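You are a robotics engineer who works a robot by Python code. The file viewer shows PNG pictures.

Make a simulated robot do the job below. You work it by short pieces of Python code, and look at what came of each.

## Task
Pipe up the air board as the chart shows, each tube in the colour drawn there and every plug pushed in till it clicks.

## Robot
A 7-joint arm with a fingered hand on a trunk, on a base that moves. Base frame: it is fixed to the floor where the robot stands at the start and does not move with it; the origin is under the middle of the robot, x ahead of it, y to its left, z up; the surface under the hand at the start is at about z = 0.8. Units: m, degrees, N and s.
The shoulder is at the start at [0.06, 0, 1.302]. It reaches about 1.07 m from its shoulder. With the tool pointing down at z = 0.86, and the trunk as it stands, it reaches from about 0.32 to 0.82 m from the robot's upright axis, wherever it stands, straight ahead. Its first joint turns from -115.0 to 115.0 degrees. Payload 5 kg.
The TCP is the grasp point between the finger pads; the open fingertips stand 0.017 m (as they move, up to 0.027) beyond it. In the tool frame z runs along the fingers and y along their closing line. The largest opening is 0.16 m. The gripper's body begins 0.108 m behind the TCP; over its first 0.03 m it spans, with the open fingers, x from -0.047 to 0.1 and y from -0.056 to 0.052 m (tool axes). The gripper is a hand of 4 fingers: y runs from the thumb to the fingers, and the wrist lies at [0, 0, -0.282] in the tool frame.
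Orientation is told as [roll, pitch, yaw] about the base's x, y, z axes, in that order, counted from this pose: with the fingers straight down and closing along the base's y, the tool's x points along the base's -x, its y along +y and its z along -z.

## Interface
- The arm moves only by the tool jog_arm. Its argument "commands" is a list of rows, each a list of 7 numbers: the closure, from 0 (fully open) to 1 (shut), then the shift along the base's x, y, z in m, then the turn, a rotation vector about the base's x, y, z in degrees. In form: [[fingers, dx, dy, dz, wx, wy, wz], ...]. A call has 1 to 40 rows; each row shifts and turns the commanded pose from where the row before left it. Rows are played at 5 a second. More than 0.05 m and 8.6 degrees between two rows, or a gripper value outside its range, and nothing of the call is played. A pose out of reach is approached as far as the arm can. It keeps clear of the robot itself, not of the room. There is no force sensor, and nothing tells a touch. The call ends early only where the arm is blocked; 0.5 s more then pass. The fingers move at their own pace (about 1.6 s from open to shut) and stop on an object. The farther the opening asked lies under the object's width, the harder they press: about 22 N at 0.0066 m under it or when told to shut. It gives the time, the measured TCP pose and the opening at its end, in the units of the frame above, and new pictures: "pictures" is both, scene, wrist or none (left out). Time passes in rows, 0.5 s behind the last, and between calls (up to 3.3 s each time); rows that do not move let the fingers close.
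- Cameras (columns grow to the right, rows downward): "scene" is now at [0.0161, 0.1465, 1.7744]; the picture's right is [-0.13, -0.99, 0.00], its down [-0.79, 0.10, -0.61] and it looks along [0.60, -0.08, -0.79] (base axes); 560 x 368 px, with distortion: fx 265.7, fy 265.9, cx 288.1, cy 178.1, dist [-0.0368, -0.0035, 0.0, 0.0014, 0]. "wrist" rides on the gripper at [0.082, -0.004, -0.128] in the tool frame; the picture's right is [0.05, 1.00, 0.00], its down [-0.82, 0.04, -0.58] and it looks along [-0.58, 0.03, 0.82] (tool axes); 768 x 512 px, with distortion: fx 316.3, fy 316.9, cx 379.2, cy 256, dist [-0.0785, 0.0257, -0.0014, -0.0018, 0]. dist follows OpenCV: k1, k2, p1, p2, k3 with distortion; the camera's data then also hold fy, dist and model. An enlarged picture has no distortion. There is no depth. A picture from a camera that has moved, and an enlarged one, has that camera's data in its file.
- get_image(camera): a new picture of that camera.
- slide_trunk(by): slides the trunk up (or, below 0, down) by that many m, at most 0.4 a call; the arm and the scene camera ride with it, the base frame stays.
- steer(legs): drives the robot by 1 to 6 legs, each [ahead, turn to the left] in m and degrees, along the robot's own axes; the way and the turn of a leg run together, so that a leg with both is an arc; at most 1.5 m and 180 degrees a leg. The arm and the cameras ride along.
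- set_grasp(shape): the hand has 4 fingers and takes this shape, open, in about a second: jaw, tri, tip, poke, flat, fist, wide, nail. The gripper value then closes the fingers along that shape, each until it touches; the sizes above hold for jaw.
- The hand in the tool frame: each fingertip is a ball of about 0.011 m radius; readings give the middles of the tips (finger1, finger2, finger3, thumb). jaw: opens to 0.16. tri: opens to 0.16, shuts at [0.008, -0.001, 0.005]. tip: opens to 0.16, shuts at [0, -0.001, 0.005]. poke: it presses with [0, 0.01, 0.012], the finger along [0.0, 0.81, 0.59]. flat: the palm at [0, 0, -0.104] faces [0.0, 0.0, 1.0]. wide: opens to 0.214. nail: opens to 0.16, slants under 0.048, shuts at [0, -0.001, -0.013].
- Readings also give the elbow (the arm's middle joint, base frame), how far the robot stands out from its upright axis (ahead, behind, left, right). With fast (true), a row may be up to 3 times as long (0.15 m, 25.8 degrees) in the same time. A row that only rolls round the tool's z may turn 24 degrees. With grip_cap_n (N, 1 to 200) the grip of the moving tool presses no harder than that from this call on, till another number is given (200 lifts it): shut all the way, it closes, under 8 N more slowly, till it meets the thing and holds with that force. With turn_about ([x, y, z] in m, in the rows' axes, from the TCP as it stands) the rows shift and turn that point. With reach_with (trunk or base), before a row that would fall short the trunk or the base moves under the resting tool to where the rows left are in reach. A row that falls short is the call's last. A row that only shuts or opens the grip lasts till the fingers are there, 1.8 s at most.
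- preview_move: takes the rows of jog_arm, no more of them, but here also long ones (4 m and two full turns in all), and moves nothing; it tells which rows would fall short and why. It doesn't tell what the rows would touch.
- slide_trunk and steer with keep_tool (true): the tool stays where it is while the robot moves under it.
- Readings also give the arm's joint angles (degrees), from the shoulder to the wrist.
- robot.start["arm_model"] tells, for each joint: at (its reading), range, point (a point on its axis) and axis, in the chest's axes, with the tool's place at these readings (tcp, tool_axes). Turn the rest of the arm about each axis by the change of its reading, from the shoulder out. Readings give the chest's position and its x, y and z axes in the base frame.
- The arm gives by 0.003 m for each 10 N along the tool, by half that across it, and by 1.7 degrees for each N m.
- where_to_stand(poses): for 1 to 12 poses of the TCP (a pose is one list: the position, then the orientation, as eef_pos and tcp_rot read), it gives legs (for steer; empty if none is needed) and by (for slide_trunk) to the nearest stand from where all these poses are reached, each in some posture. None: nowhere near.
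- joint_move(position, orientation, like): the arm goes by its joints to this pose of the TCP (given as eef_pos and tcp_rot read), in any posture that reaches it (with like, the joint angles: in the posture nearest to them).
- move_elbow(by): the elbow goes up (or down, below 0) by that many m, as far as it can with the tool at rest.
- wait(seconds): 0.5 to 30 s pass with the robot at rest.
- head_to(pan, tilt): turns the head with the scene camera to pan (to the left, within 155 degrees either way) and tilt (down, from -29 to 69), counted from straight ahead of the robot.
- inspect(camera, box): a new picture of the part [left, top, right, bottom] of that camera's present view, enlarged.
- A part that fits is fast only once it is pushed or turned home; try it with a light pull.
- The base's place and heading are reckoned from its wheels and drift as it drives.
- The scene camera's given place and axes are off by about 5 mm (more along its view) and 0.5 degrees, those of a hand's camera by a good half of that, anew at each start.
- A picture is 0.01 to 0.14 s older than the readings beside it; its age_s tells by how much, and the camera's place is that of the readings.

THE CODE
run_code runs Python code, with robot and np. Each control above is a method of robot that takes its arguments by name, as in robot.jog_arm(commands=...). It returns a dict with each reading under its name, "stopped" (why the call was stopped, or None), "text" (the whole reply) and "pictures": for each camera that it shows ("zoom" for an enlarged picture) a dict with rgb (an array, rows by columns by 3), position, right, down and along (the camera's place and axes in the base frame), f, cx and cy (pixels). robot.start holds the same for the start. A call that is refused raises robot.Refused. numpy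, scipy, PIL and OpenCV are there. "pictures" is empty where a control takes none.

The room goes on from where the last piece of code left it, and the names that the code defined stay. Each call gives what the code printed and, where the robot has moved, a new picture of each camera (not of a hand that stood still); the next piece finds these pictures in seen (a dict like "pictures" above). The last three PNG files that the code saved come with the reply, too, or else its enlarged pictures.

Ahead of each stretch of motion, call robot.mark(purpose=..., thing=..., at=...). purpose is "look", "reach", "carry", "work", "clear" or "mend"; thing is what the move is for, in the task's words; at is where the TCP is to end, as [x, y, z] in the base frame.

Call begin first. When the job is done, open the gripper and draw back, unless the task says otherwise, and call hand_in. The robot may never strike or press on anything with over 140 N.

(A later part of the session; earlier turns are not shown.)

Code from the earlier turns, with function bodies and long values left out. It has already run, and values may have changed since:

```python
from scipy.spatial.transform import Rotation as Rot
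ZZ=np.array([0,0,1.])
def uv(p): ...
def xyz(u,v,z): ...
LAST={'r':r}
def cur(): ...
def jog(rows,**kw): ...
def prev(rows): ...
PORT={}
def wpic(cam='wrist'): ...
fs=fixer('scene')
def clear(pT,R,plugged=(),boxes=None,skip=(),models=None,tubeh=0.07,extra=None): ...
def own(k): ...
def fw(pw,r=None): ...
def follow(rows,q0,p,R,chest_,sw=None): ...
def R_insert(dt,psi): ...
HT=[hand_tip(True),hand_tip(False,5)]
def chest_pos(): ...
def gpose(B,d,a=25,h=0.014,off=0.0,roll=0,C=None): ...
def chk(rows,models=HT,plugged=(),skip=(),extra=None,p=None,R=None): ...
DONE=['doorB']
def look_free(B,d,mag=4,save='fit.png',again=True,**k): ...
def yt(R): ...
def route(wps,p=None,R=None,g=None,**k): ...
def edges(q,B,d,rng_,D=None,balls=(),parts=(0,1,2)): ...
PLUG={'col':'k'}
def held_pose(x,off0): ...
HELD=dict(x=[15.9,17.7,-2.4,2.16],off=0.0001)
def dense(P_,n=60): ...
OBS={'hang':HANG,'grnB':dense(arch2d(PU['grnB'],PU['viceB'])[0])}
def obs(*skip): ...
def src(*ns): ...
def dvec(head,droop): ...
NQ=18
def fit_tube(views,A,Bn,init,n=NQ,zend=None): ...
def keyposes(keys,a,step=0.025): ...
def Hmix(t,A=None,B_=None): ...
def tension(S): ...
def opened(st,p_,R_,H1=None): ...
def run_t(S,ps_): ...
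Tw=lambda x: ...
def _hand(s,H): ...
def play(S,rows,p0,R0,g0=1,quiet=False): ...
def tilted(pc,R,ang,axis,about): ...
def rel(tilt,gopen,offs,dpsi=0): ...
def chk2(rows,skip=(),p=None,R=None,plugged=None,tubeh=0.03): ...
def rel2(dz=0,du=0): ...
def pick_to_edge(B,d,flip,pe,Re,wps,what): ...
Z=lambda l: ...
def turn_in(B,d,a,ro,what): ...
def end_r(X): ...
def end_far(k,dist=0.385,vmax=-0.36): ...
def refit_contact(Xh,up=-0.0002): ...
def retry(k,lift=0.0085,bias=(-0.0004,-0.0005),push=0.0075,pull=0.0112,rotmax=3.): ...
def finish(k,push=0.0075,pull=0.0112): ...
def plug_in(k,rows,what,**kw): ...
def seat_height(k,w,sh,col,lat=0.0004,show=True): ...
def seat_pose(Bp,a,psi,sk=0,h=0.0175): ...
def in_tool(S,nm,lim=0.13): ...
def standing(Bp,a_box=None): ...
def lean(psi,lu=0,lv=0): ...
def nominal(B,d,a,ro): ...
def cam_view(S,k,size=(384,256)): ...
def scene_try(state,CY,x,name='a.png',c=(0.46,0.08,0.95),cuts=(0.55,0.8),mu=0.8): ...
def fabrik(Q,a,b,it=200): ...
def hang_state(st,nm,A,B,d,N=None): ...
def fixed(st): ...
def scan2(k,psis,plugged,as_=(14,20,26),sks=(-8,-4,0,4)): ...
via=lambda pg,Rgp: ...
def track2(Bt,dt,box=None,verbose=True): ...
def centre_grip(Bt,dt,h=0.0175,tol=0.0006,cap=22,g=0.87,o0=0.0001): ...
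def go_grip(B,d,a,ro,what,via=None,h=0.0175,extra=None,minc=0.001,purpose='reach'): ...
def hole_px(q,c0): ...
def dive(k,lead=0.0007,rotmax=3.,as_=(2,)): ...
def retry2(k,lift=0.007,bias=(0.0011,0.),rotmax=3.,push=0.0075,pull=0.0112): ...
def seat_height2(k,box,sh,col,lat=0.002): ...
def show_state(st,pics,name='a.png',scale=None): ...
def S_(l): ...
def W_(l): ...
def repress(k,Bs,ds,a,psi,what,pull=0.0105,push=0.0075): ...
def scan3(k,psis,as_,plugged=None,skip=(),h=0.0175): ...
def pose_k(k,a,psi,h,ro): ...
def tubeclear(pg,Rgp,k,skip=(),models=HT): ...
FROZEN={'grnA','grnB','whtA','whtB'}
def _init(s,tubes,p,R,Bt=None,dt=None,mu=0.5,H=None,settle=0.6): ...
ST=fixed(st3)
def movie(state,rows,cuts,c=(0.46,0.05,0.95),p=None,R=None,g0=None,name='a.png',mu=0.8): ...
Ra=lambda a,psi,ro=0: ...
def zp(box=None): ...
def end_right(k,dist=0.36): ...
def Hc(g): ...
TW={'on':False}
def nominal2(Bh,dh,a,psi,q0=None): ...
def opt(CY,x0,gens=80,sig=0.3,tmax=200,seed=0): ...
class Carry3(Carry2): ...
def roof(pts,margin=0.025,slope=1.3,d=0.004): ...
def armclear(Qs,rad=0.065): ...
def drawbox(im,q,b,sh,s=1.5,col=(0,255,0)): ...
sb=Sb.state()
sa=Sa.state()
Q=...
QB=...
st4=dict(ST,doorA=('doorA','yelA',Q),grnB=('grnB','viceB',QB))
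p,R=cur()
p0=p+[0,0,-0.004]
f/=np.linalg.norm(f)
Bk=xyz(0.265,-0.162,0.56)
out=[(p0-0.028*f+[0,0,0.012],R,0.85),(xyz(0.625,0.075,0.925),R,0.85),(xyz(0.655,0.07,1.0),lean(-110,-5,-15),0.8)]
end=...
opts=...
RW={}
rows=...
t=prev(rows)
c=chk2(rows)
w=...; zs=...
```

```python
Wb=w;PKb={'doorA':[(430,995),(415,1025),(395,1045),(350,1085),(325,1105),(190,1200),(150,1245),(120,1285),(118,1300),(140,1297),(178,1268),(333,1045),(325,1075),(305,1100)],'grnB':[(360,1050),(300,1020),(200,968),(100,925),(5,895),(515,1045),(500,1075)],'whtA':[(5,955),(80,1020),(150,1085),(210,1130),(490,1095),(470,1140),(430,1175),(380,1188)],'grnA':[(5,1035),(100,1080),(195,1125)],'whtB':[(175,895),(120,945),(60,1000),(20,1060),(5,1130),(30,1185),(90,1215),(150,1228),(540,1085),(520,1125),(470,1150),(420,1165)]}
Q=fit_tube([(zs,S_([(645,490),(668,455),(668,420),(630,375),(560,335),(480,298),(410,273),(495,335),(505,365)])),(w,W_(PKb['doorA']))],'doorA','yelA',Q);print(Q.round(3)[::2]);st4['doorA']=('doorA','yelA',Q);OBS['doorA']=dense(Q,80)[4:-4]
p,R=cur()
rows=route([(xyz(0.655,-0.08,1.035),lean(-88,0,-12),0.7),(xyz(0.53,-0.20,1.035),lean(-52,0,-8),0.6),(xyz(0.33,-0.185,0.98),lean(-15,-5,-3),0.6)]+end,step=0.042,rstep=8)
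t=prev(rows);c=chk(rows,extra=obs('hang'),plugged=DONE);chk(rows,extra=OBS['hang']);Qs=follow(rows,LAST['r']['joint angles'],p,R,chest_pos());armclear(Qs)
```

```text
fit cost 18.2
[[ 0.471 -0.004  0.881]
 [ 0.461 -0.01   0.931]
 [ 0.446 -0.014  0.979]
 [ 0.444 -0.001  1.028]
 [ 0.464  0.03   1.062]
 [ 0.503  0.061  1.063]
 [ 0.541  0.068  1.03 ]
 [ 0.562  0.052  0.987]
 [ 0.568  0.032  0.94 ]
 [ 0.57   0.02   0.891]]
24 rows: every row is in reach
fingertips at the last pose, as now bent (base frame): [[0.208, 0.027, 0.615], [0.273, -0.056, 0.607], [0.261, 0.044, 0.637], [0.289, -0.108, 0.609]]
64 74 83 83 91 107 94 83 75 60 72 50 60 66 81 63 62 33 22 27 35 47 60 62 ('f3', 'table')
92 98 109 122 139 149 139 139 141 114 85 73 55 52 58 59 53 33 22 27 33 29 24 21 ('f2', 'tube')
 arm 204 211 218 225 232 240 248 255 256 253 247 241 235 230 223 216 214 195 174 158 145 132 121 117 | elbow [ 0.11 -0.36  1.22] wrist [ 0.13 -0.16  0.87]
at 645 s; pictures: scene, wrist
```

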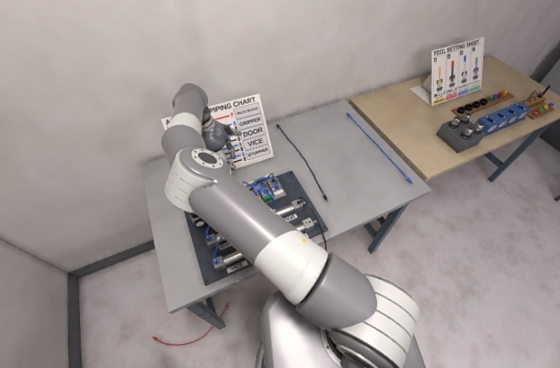

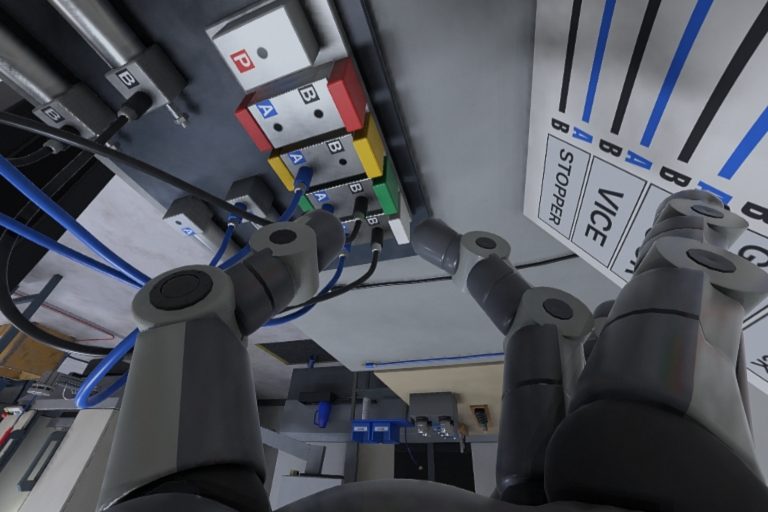

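```python
robot.mark(purpose='reach',thing='hanging black plug of the door tube, for yellow B',at=list(map(float,Bk+[0,0,0.022])))
r=jog(rows,grip_cap_n=12);PLUG['col']='k' if False else PLUG['col'];print(PLUG);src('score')
zs=fs(robot.inspect(camera='scene',box=[180,150,325,245])['pictures']['zoom']);show_state(st4,[zs])
```

```text
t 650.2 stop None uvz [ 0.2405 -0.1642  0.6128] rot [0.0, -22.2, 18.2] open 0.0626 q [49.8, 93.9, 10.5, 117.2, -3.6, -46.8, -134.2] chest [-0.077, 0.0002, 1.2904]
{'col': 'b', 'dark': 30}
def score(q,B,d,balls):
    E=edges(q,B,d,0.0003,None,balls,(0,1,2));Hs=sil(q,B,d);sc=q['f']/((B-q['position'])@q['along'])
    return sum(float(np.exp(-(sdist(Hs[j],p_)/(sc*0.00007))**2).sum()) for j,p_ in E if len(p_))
at 650 s; pictures: scene, wrist, a.png
```

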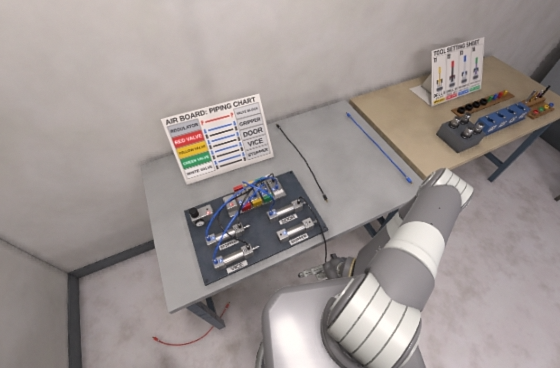

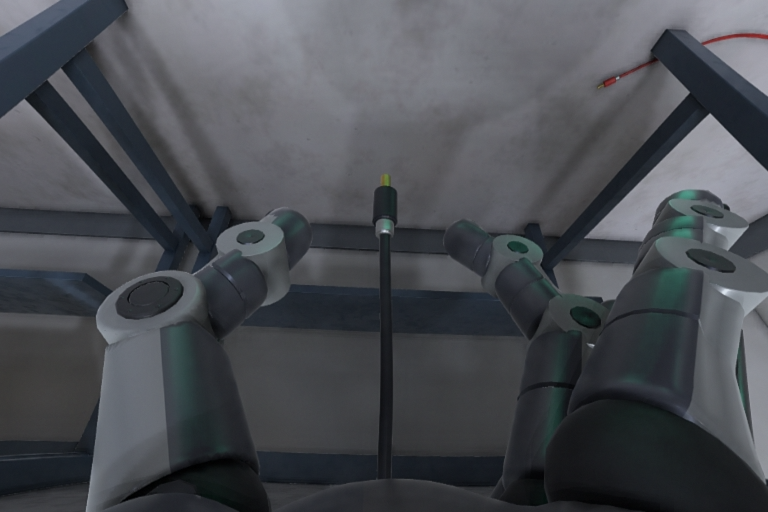

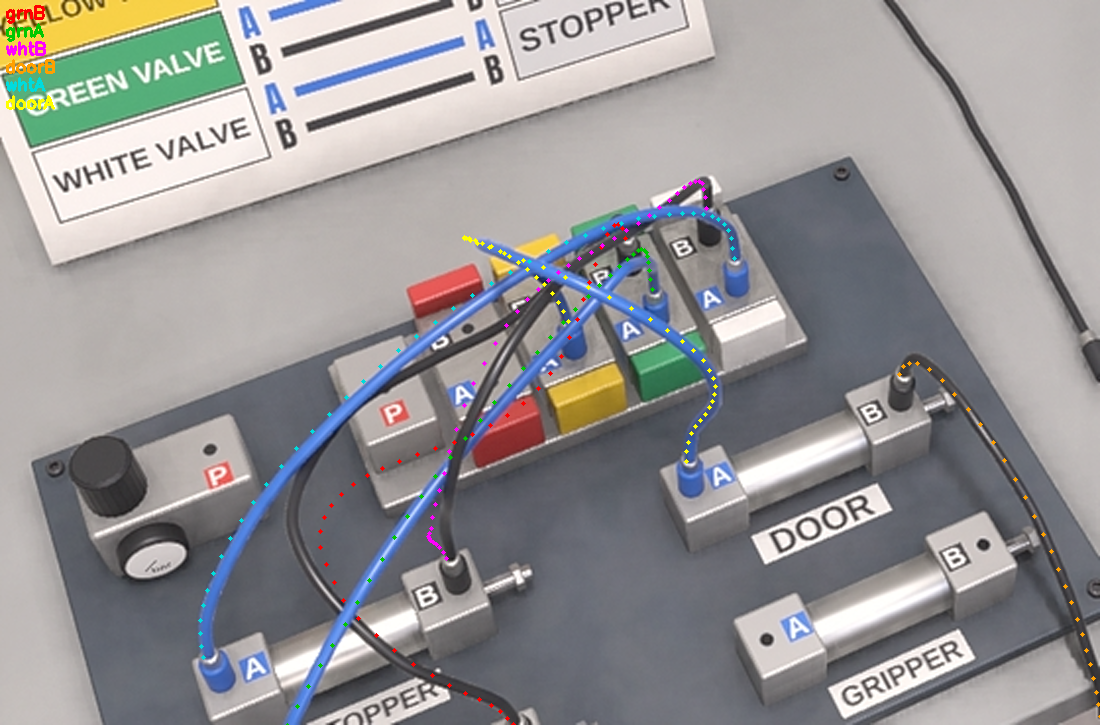

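```python
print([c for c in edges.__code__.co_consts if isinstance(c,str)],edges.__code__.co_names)
pkS={'grnB':[(560,285),(520,318),(470,345),(420,368),(370,398),(320,450),(297,505),(305,565),(345,620),(400,665),(460,688),(515,718)],'whtB':[(707,185),(680,195),(600,245),(555,285),(510,335),(475,405),(452,475),(447,530)],'grnA':[(653,270),(635,262),(595,300),(540,360),(480,430),(420,510),(360,600),(295,715)],'whtA':[(735,250),(722,222),(680,212),(620,222),(560,252),(490,298),(400,365),(320,440),(250,530),(210,610),(208,650)],'doorA':[(690,455),(700,420),(716,385),(695,345),(640,312),(560,272),(470,238),(555,295),(568,318)]}
for nm,a in pkS.items():
    A,Bn,P_=st4[nm];Q=fit_tube([(zs,S_(a)),(Wb,W_(PKb[nm]))],A,Bn,P_);st4[nm]=(A,Bn,Q);print(nm,'top',Q[Q[:,2].argmax()].round(3));OBS[nm]=dense(Q,80)[4:-4]
ST=fixed(st4);FROZEN.add('doorA');show_state(ST,[zs,Wb]);print(ST['grnB'][2].round(3)[:9])
```

```text
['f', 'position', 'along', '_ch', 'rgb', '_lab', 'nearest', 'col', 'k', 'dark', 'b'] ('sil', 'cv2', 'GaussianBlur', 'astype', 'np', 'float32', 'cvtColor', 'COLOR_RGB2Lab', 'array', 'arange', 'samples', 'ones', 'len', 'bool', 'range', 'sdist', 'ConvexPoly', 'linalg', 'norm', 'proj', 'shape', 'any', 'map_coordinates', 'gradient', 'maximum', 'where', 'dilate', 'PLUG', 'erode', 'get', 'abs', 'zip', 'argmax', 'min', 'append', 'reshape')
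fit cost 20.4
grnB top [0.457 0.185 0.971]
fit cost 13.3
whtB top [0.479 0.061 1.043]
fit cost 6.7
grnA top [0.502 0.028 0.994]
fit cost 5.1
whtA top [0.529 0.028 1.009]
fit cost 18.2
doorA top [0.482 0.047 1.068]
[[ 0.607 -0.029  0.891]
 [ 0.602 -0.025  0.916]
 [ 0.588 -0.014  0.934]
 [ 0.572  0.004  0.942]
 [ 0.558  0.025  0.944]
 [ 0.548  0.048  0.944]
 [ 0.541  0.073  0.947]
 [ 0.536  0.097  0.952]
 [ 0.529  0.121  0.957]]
at 650 s; pictures: a.png
```

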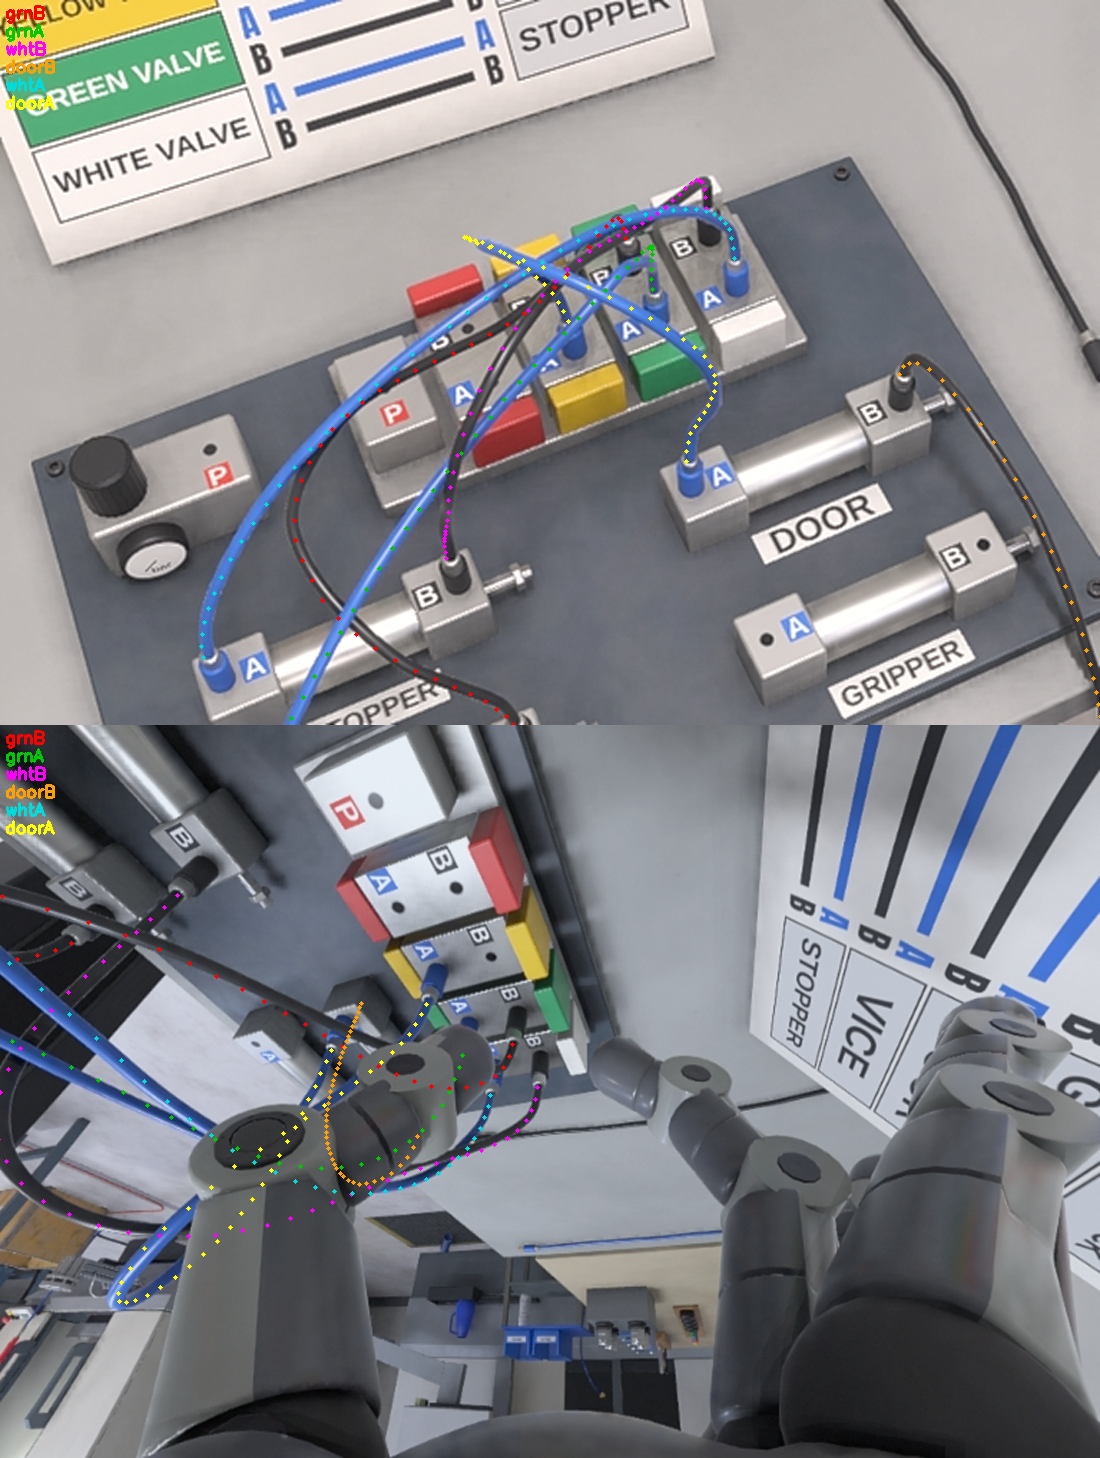

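```python
PLUG['col']='k';PLUG['dark']=30
res=look_free(Bk,dvec(5,87),mag=4,cone=15,depths=(-0.015,0,0.015));B,d=res[0],res[1]
def nominal3(B,d,a,psi,h=0.0185):
    Bt_,dt_=held_pose([h*1e3,a,-1.5,1.5],0.0004);R_=R_insert(dt_,psi);R_=Rot.from_rotvec(np.cross(-ZZ,d)).as_matrix()@R_;pg=B-R_@Bt_;p,R=cur()
    q=follow(route([(pg,R_,1)]),LAST['r']['joint angles'],p,R,chest_pos())[-1];return dict(p=pg,R=R_,Bt=Bt_,dt=dt_,q0=q[:7])
N=nominal3(B,d,26,0);ST1,X0=hang_state(ST,'doorB','doorB',B,d)
def mkB(N={}):
    CY=Carry3('yelB',X0,33,-152,K=8,port='doorB',psir=(-154,-150),wsoft=2.,soft=obs('hang'),**N);CY.wcross=0;CY.roof=roof(obs('hang'),margin=0.033);CY.until=27
    CY.gates=((28,np.array([0.64,0.035,0.925]),0.012),(30,np.array([0.618,0.024,0.895]),0.005));return CY
CY=mkB(N)
x0=CY.line([(0.24,-0.15,0.71,0,15,-10),(0.25,-0.11,0.87,0,17,-30),(0.32,-0.07,1.0,10,10,-50),(0.43,-0.04,1.07,20,0,-80),(0.54,-0.03,1.08,15,-10,-110),(0.63,0.0,1.04,0,-10,-135),(0.655,0.035,0.96,0,-5,-150),(0.628,0.03,0.905,0,0,-152)])
x=opt(CY,x0,gens=200,sig=0.25)
```

```text
score 106 B [ 0.2569 -0.1594  0.5662] yaw 15.7 droop 85.9
40 33.65 44.74 s 0.60 | 80 15.45 18.86 s 0.34 | 120 12.40 12.89 s 0.12 | 160 11.39 11.55 s 0.07 | {'rate': 0.1, 'len': 9.7, 'joints': 0.5, 'rigid': 0.0, 'soft': 0.0, 'hinge': 0.2, 'other': 0.4, 'hand': 0.0, 'cross': 0.0, 'end': 0.0, 'psi': 0.0}
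hinge 1 0 0 -1 -1 -2 -3 -3 -2 -1 0 1 2 2 3 4 4 4 4 4 4 3 3 3 4 3 3 3 2 2 1 1 0 0 0 0 0
other 0 -1 -1 -1 0 0 0 0 0 1 2 3 4 5 5 4 3 1 1 0 -1 -1 -1 -1 -1 0 0 0 0 0 0 0 0 0 0 0 0
rigid 52 60 55 45 30 16 15 42 50 50 50 50 50 50 50 50 50 50 50 50 50 50 50 50 50 50 50 50 38 27 17 15 11
soft 35 35 35 35 35 35 35 35 35 35 35 35 33 35 35 35 35 35 34 32 34 35 35 35 35 35 35 35 35 35 27 20 17
tube-hand 24 22 20 19 18 13 9 9 11 16 17 16 15 18 21 25 25 26 26 26 26 26 26 26 26 26 26 26 26 26 26 26 26
tube-tube 50 50 50 50 50 50 50 50 50 50 50 50 50 50 50 50 50 50 50 50 50 50 50 50 50 50 50 50 50 50 47 41 37 37 37 37 37
q min [  -6.   57.   12.   47.    4. -112. -134.] max [ 55.  96.  84. 145. 157. -50. -50.] end [  -6.   85.   50.   47.  157. -112.  -56.] psi -150 length 0.97 end [ 0.47  -0.126  0.849]
[[   0.2    -0.11    0.71  -13.47   15.44  -21.69]
 [   0.21   -0.09    0.87   -4.75   29.15  -46.72]
 [   0.28   -0.09    0.99    4.08   19.24  -71.89]
 [   0.37   -0.08    1.04   17.91    2.26  -89.9 ]
 [   0.5    -0.05    1.03   18.84  -12.62 -105.85]
 [   0.61   -0.04    1.01    5.16  -19.15 -117.78]
 [   0.64   -0.      0.96   -4.13  -11.39 -141.16]
 [   0.63    0.02    0.93   -3.08  -11.44 -152.88]]
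roof [0, 0, 0, 0, 0, 0, 0, 0, 0, 0, 0, 0, 0, 0, 0, 0, 0, 0, 0, 0, 0, 0, 0, 0, 0, 0, 0]
cost 11.0
at 650 s; pictures: fit.png, a.png
```

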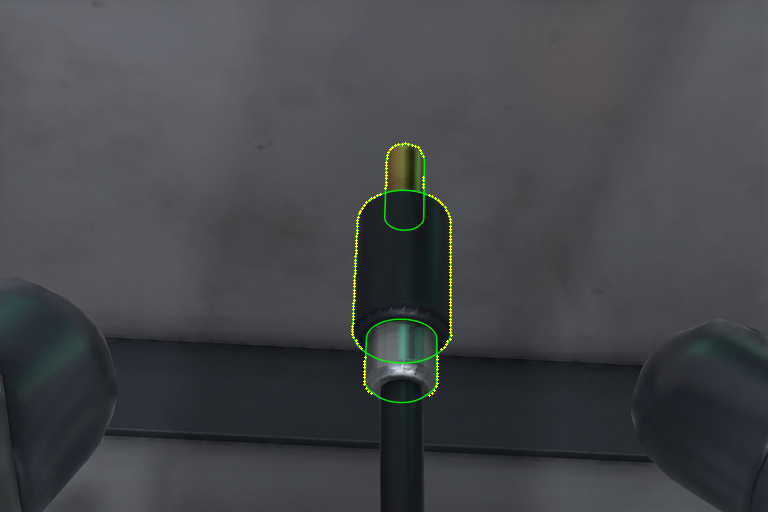

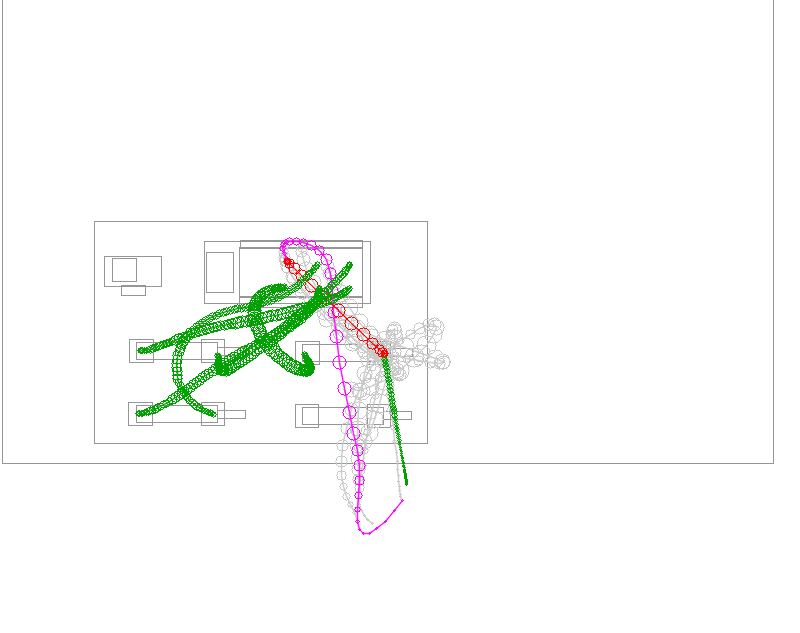

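```python
rows=CY.rows(x);pre=route([(CY.p,CY.R,0.6)]);print(len(pre));print(robot.preview_move(commands=pre+rows+[[1,0,0,-0.03,0,0,0],[1,0,0,0,0,0,-8],[1,0,0,0,0,0,8],[1,0,0,0,0,0,8]])['text'])
print(follow(rows,CY.q0,CY.p,CY.R,chest_pos()).round(0)[::3].astype(int))
TW['on']=True;Sb=scene_try(ST1,CY,x,name='b.png',c=(0.52,-0.04,0.98),cuts=(0.45,0.7));TW['on']=False
Sa=scene_try(ST1,CY,x,name='c.png',c=(0.52,-0.04,0.98),cuts=(0.45,0.7))
```

```text
1
every row is in reach
fingertips at the last pose, as now bent (base frame): [[0.695, 0.167, 0.879], [0.606, 0.183, 0.871], [0.664, 0.123, 0.905], [0.536, 0.232, 0.871]]
[[  47   96   12  117    4  -50 -134    1]
 [  43   94   25  138   51  -94 -123    1]
 [  40   81   50  145   98 -100 -114    1]
 [  43   64   68  141  125  -97 -109    1]
 [  53   57   81  135  133  -91 -105    1]
 [  52   60   83  125  131  -83  -98    1]
 [  37   61   74  111  124  -80  -85    1]
 [  18   63   62   94  125  -87  -70    1]
 [   0   72   52   67  143 -102  -58    1]
 [  -3   76   50   60  148 -101  -50    1]
 [  -4   81   50   54  153 -106  -53    1]]
 hinge 1 1 0 -1 -1 -2 -3 -3 -2 -1 0 2 3 3 4 4 4 4 4 4 4 4 3 3 3 3 3 3 2 2 2 1 1 1 1 0 0 0 0
 other 0 -1 -1 -1 0 0 0 0 0 1 2 3 4 4 4 4 3 3 3 2 2 2 1 1 1 1 1 1 0 0 -1 -1 -1 -1 -1 -1 -1 -2 -2
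 tension dN 1 1 0 0 0 0 0 0 0 1 1 1 1 1 1 2 2 2 2 2 3 3 3 3 3 3 3 3 3 3 3 2 2 2 2 2 2 2 2
 hinge 1 0 0 -1 -1 -2 -3 -3 -2 -1 0 1 2 3 4 4 5 5 4 4 3 3 3 3 3 3 3 3 2 2 1 1 0 0 0 0 0 -1 -1
 other 0 -1 -1 0 0 0 0 0 0 0 2 3 4 5 5 4 3 1 0 -1 -1 -1 -2 -1 -1 0 0 0 0 0 0 0 0 0 0 0 0 0 0
 tension dN 1 1 1 1 1 1 1 1 1 1 1 1 1 1 1 1 1 1 1 1 1 1 1 2 2 2 2 2 2 2 2 2 2 2 2 2 2 2 2
at 650 s; pictures: scene, wrist, b.png, c.png
```

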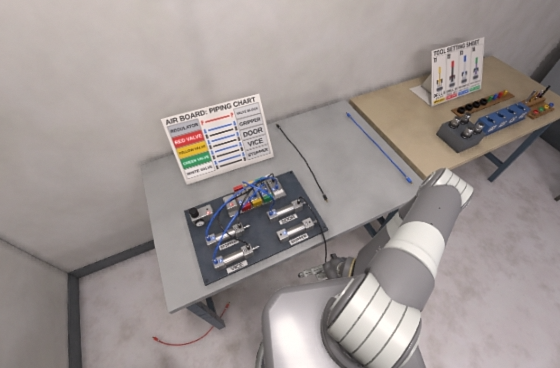

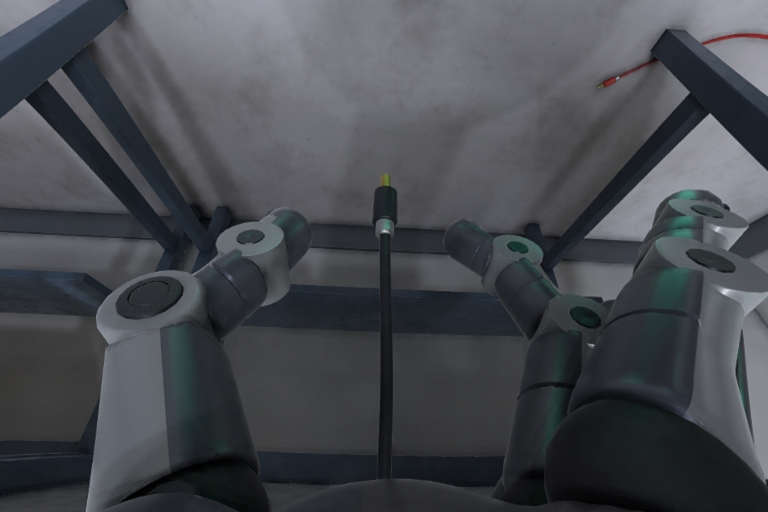

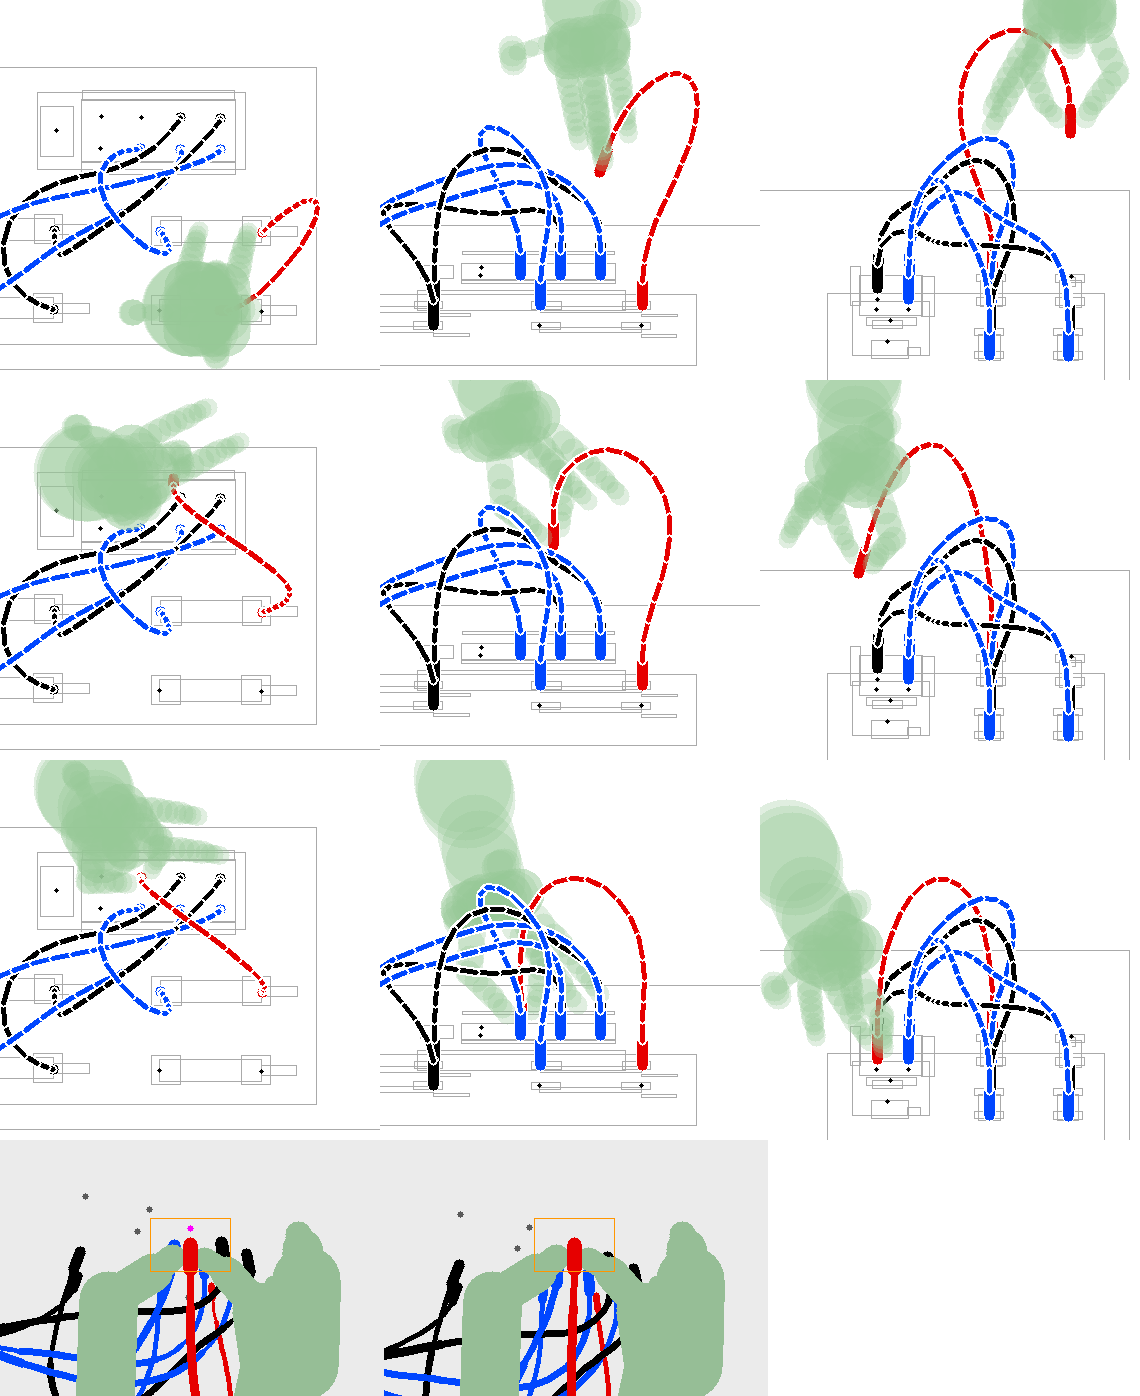

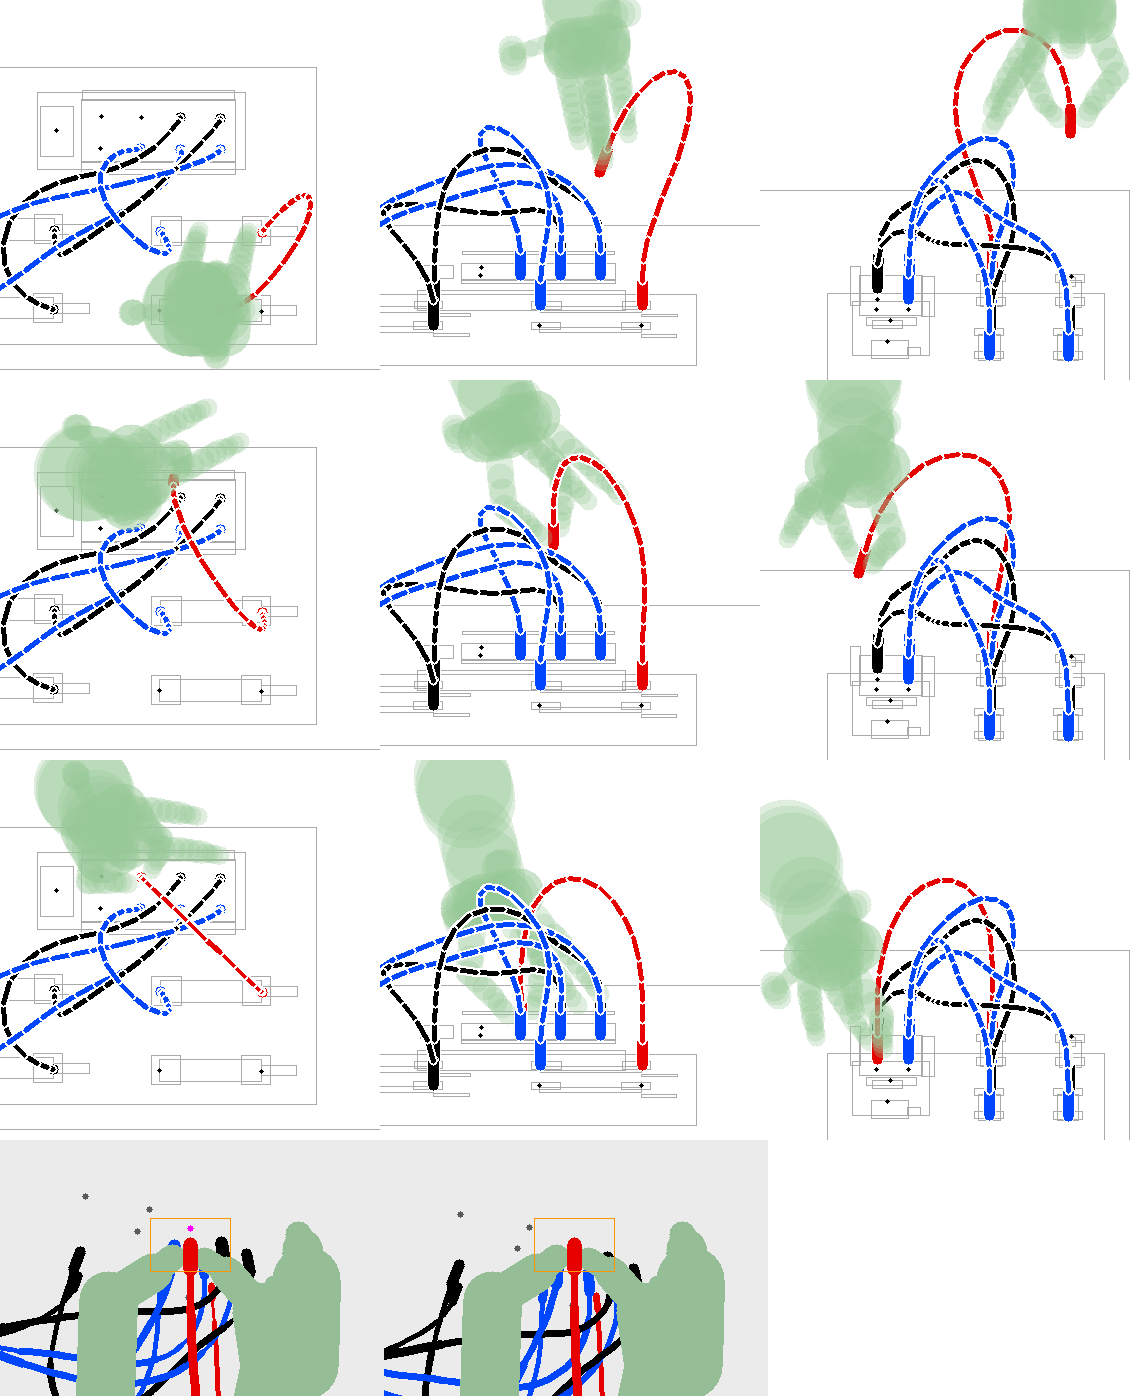

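```python
def grip_hang(B,d,a,psi,what,h=0.0175):
    best=min(np.arange(-180,180,0.5),key=lambda ro:abs((yt(gpose(B,d,a,h=h,roll=ro)[1])[1]-18-psi+180)%360-180))
    return go_grip(B,d,a,best,what,h=h)
g=grip_hang(B,d,26,0,'hanging black plug of the door tube, for yellow B',h=0.019);print(g,HELD.get('x'),HELD.get('off'))
```

```text
3 rows: every row is in reach
fingertips at the last pose, as now bent (base frame): [[0.22, 0.037, 0.592], [0.279, -0.031, 0.583], [0.273, 0.054, 0.614], [0.305, -0.113, 0.585]]
60 47 47 ('palm', 'table')
t 651.3 stop None uvz [ 0.2546 -0.1598  0.5907] rot [0.1, -22.0, 18.1] open 0.0283 q [47.5, 96.9, 11.1, 112.9, -2.8, -45.9, -133.5] chest [-0.0766, 0.0007, 1.2903]
t 651.3 sc 100 a 26.3 skew 0.0 h 19.52 off -1.10 y 0.03 open 0.0283
t 652.2 stop None uvz [ 0.2551 -0.1601  0.5895] rot [0.0, -22.1, 18.2] open 0.0187 q [47.3, 97.0, 11.1, 112.7, -2.9, -45.8, -133.5] chest [-0.0766, 0.0006, 1.2903]
t 652.2 sc 100 a 26.0 skew 0.0 h 18.74 off 0.18 y 0.76 open 0.0187
t 653.6 stop None uvz [ 0.2551 -0.1601  0.5895] rot [0.0, -22.1, 18.2] open 0.0108 q [47.4, 97.0, 11.1, 112.7, -2.9, -45.8, -133.5] chest [-0.0766, 0.0006, 1.2903]
t 653.6 sc 65 n [33, 45, 10] h 17.39 a 25.7 skew -3.2 y 1.71
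(array([ 0.2942, -0.073 ,  0.5683]), array([-0.0417, -0.0719, -0.9965])) [17.3896 25.6656 -3.1661  1.7118] 0.00048245090143038324
at 654 s; pictures: scene, wrist, fit.png
```

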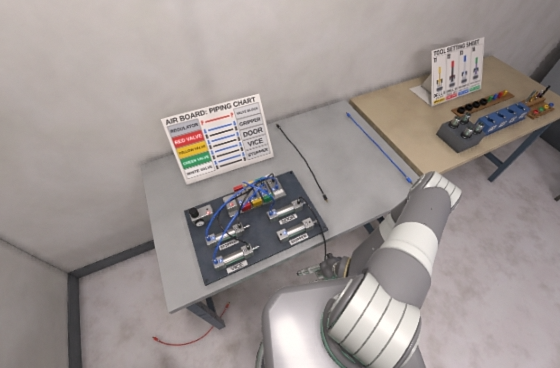

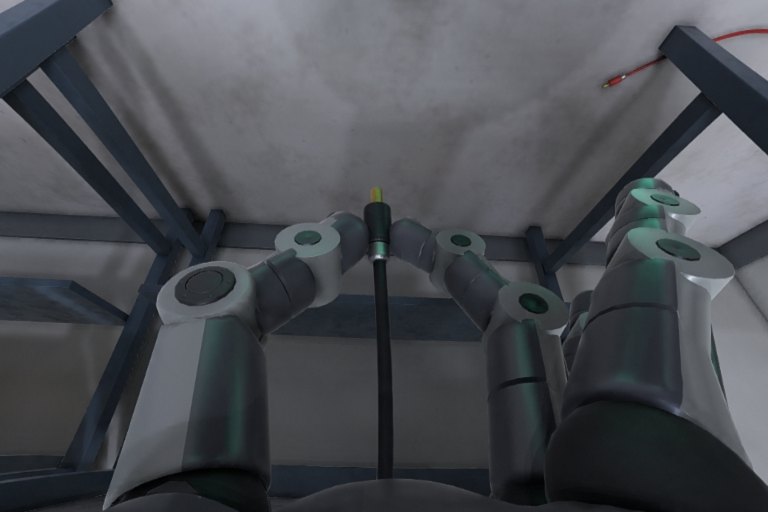

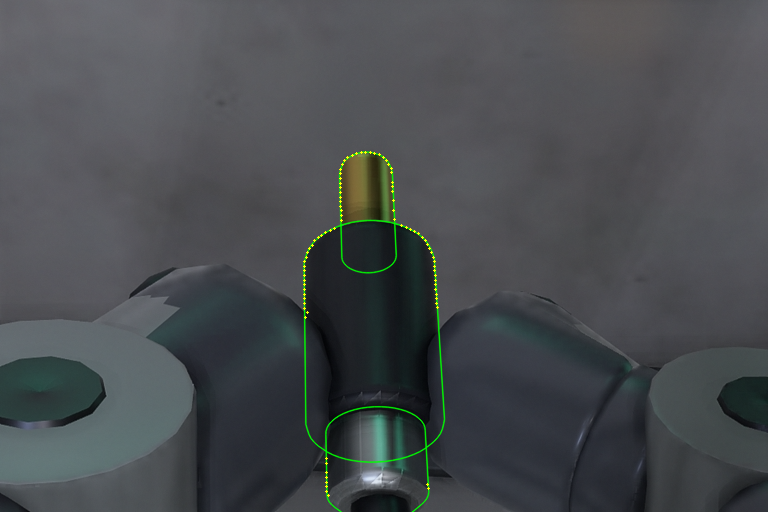

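```python
Bt,dt=HELD['Bt'],HELD['dt']
for psi in(-160,-157,-154,-151,-148):
    s=''
    for sk in(0,-3,3):
        R_=R_insert(held_pose(np.array(HELD['x'])+[0,0,sk,0],0)[1],psi);c=clear(uv(PORT['yelB']-[0,0,0.0012]-R_@Bt),R_,DONE,skip=own('yelB'),models=HT[:1],tubeh=0.032);s+=' | sk %d: %4.1f %-5s %-9s'%(sk,c[0]*1e3,c[1],c[2])
    print(psi,s)
```

```text
-160  | sk 0: -4.0 f3    plug whtB | sk -3: -1.1 f3    plug whtB | sk 3: -4.9 f3    plug whtB
-157  | sk 0:  0.1 f3    plug whtB | sk -3:  2.4 f3    plug whtB | sk 3:  0.0 f3    plug whtB
-154  | sk 0:  3.6 f2    bcap      | sk -3:  4.2 f2    bcap      | sk 3:  2.4 f2    bcap     
-151  | sk 0:  3.0 f2    bcap      | sk -3:  3.6 f2    bcap      | sk 3:  2.0 f2    bcap     
-148  | sk 0:  2.4 f2    bcap      | sk -3:  3.1 f2    bcap      | sk 3:  1.6 f2    bcap
at 654 s; pictures: none, as the robot has not moved
```

```python
B,d=HELD['B'],HELD['d'];ST1,X0=hang_state(ST,'doorB','doorB',B,d)
CY=mkB();CY.psir=(-153,-151);x[-1]=-152;x=opt(CY,x,gens=60,sig=0.08);rows=CY.rows(x)
print(robot.preview_move(commands=rows+[[1,0,0,-0.03,0,0,0],[1,0,0,0,0,0,-6],[1,0,0,0,0,0,6],[1,0,0,0,5,5,6]])['text']);chk2(rows);chk(rows,extra=obs('hang'));armclear(follow(rows,CY.q0,CY.p,CY.R,chest_pos()))
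```

```text
40 10.67 10.83 s 0.24 | {'rate': 0.0, 'len': 9.7, 'joints': 0.2, 'rigid': 0.0, 'soft': 0.0, 'hinge': 0.2, 'other': 0.4, 'hand': 0.0, 'cross': 0.0, 'end': 0.0, 'psi': 0.0}
hinge 1 0 0 -1 -2 -2 -3 -3 -2 -1 0 1 2 3 3 4 4 4 4 4 4 4 4 4 4 3 3 3 2 2 1 1 0 0 0 0 0
other -1 -1 -1 -1 0 0 0 0 0 1 2 3 4 4 4 3 2 1 1 0 -1 -1 -1 -1 -1 0 0 0 0 0 0 0 0 0 0 0 0
rigid 51 59 52 42 28 16 16 44 50 50 50 50 50 50 50 50 50 50 50 50 50 50 50 50 50 50 50 44 33 23 14 14 11
soft 35 35 35 35 35 35 35 35 35 35 35 35 31 33 35 35 35 35 35 33 34 35 35 31 34 35 35 35 35 35 27 18 13
tube-hand 22 21 19 18 14 9 6 5 8 13 15 13 14 17 21 24 25 25 25 26 26 26 26 26 26 26 25 25 25 25 25 25 25
tube-tube 50 50 50 50 50 50 50 50 50 50 50 50 50 50 50 50 50 50 50 50 50 50 50 50 50 50 50 50 50 50 49 41 37 37 37 37 37
q min [  -6.   56.   12.   48.    5. -111. -133.] max [ 58.  96.  85. 144. 156. -53. -50.] end [  -6.   84.   49.   48.  156. -111.  -54.] psi -152 length 0.97 end [ 0.47  -0.126  0.849]
[[   0.21   -0.11    0.71  -14.01   16.4   -22.42]
 [   0.21   -0.08    0.87   -5.96   31.48  -46.41]
 [   0.28   -0.09    0.99    4.34   20.29  -70.29]
 [   0.38   -0.08    1.04   19.32    2.07  -86.49]
 [   0.5    -0.05    1.03   19.89  -13.3  -106.16]
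 [   0.6    -0.04    1.01    5.26  -18.89 -118.19]
 [   0.64   -0.      0.96   -4.77  -12.79 -140.32]
 [   0.64    0.03    0.92   -3.08  -10.69 -151.52]]
roof [0, 0, 0, 0, 0, 0, 0, 0, 0, 0, 0, 0, 0, 0, 0, 0, 0, 0, 0, 0, 0, 0, 0, 0, 0, 0, 0]
cost 10.5
every row is in reach
fingertips at the last pose, as now bent (base frame): [[0.676, 0.166, 0.857], [0.582, 0.2, 0.867], [0.646, 0.121, 0.883], [0.559, 0.22, 0.872]]
 rigid 51 59 47 39 25 16 16 44 56 82 111 138 149 161 172 171 165 161 150 139 130 120 107 93 83 77 69 58 49 39 32 24 20 ('f3', 'table')
51 58 44 31 15 1 15 24 50 62 46 17 18 32 51 63 50 40 36 35 30 34 32 26 26 36 41 44 43 37 27 17 13 ('f3', 'table')
 arm 104 125 147 169 184 170 150 141 147 164 186 208 227 238 240 234 224 212 200 189 180 173 170 170 166 159 153 147 139 131 121 112 106 | elbow [ 0.37 -0.04  1.3 ] wrist [0.71 0.09 1.16]
at 654 s; pictures: scene, wrist, a.png
```

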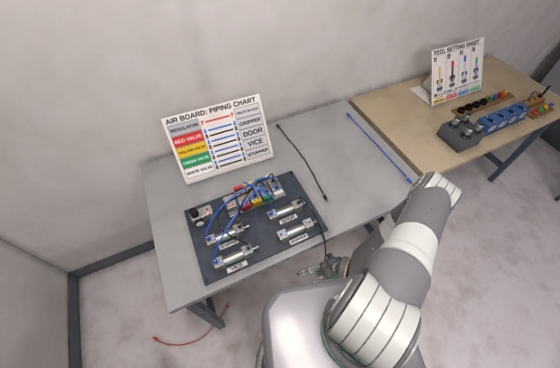

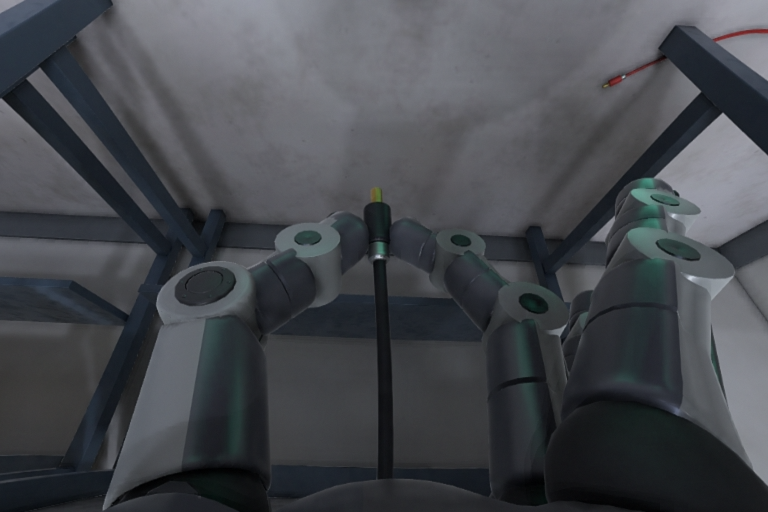

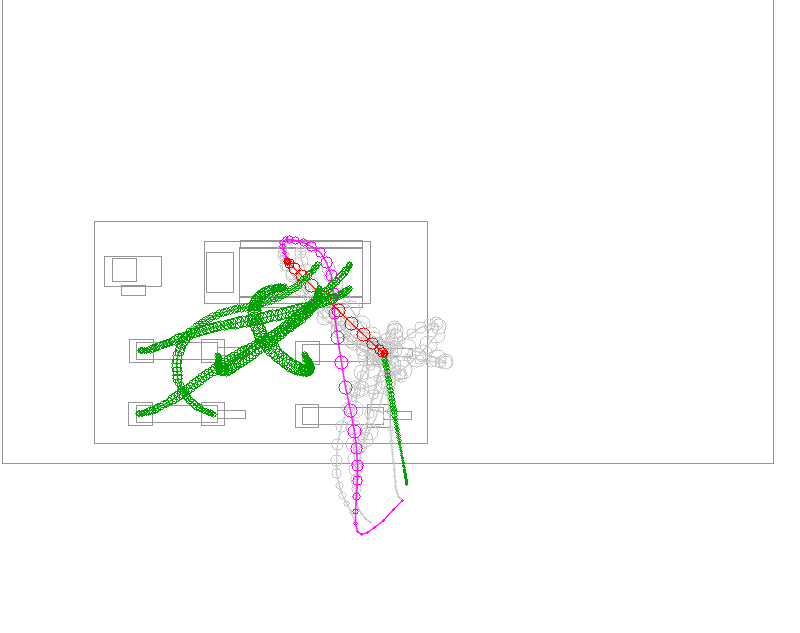

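```python
print(LAST['r']['fingertips'],HT[0]['f3'][0],HT[1]['f3'][0])
def widen(CY): CY.S=np.vstack([HT[1][f][[0,3,6]] for f in('f1','f3')]+[CY.S]);return CY
CY=widen(mkB());CY.psir=(-153,-151);x=opt(CY,x,gens=80,sig=0.08);rows=CY.rows(x)
t=robot.preview_move(commands=rows+[[1,0,0,-0.03,0,0,0],[1,0,0,0,0,0,-6],[1,0,0,0,0,0,6],[1,0,0,0,5,5,6]])['text'];print(t);chk2(rows);c=chk(rows,extra=obs('hang'))
```

```text
[[0.03, 0.1104, -0.0031], [0.0, 0.0134, 0.0055], [-0.0298, 0.1122, -0.0049], [0.0003, -0.0166, 0.0036]] [-0.03    0.096   0.004   0.0105] [-0.03    0.124  -0.014   0.0105]
40 12.05 12.68 s 0.44 | 80 11.52 11.73 s 0.22 | {'rate': 0.1, 'len': 10.1, 'joints': 0.6, 'rigid': 0.0, 'soft': 0.0, 'hinge': 0.2, 'other': 0.4, 'hand': 0.0, 'cross': 0.0, 'end': 0.0, 'psi': 0.0}
hinge 1 1 0 0 -1 -2 -3 -3 -2 -1 0 1 2 3 3 4 4 4 4 4 4 4 3 3 3 3 3 3 2 2 1 1 0 0 0 0 0
other -1 -1 -1 -1 0 0 1 1 1 1 2 4 5 5 5 4 3 1 1 0 -1 -1 -1 -1 -1 -1 0 0 0 0 0 0 0 0 0 0 0
rigid 53 63 62 50 34 16 15 33 50 50 50 50 50 50 50 50 50 50 50 50 50 50 50 50 50 50 50 45 34 24 14 13 11
soft 35 35 35 35 35 35 35 35 35 35 35 35 30 35 35 35 35 35 35 34 32 35 35 28 32 35 35 35 35 35 30 19 14
tube-hand 23 23 21 20 16 10 6 5 8 12 14 12 13 15 18 24 25 25 25 26 26 26 26 26 26 26 26 25 25 25 25 25 25
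tube-tube 50 50 50 50 50 50 50 50 50 50 50 50 50 50 50 50 50 50 50 50 50 50 50 50 50 50 50 50 50 50 50 42 37 37 37 37 37
q min [  -6.   55.   12.   48.    6. -110. -134.] max [ 61.  96.  85. 145. 157. -53. -52.] end [  -6.   84.   49.   48.  157. -110.  -54.] psi -152 length 0.99 end [ 0.47  -0.126  0.849]
[[   0.19   -0.12    0.71  -16.22   17.71  -20.12]
 [   0.2    -0.09    0.87   -6.38   32.38  -45.11]
 [   0.27   -0.1     1.      4.51   21.72  -69.87]
 [   0.36   -0.08    1.05   19.08    2.44  -87.22]
 [   0.51   -0.06    1.03   20.12  -15.79 -106.85]
 [   0.6    -0.04    1.01    4.23  -17.66 -116.14]
 [   0.64   -0.      0.96   -5.86  -13.67 -137.29]
 [   0.64    0.02    0.92   -2.35  -10.29 -149.84]]
roof [0, 0, 0, 0, 0, 0, 0, 0, 0, 0, 0, 0, 0, 0, 0, 0, 0, 0, 0, 0, 0, 0, 0, 0, 0, 0, 0]
cost 11.5
every row is in reach
fingertips at the last pose, as now bent (base frame): [[0.677, 0.166, 0.856], [0.582, 0.2, 0.867], [0.647, 0.122, 0.883], [0.559, 0.22, 0.872]]
 rigid 53 63 57 52 39 29 22 52 61 87 113 145 159 170 179 178 171 161 148 136 126 116 103 89 80 76 69 59 50 40 32 24 20 ('thumb', 'plug yelA')
52 62 55 46 30 15 15 32 51 74 60 35 30 43 55 74 56 44 38 33 28 30 29 24 24 34 42 45 45 38 29 19 13 ('f3', 'tube')
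at 654 s; pictures: scene, wrist, a.png
```

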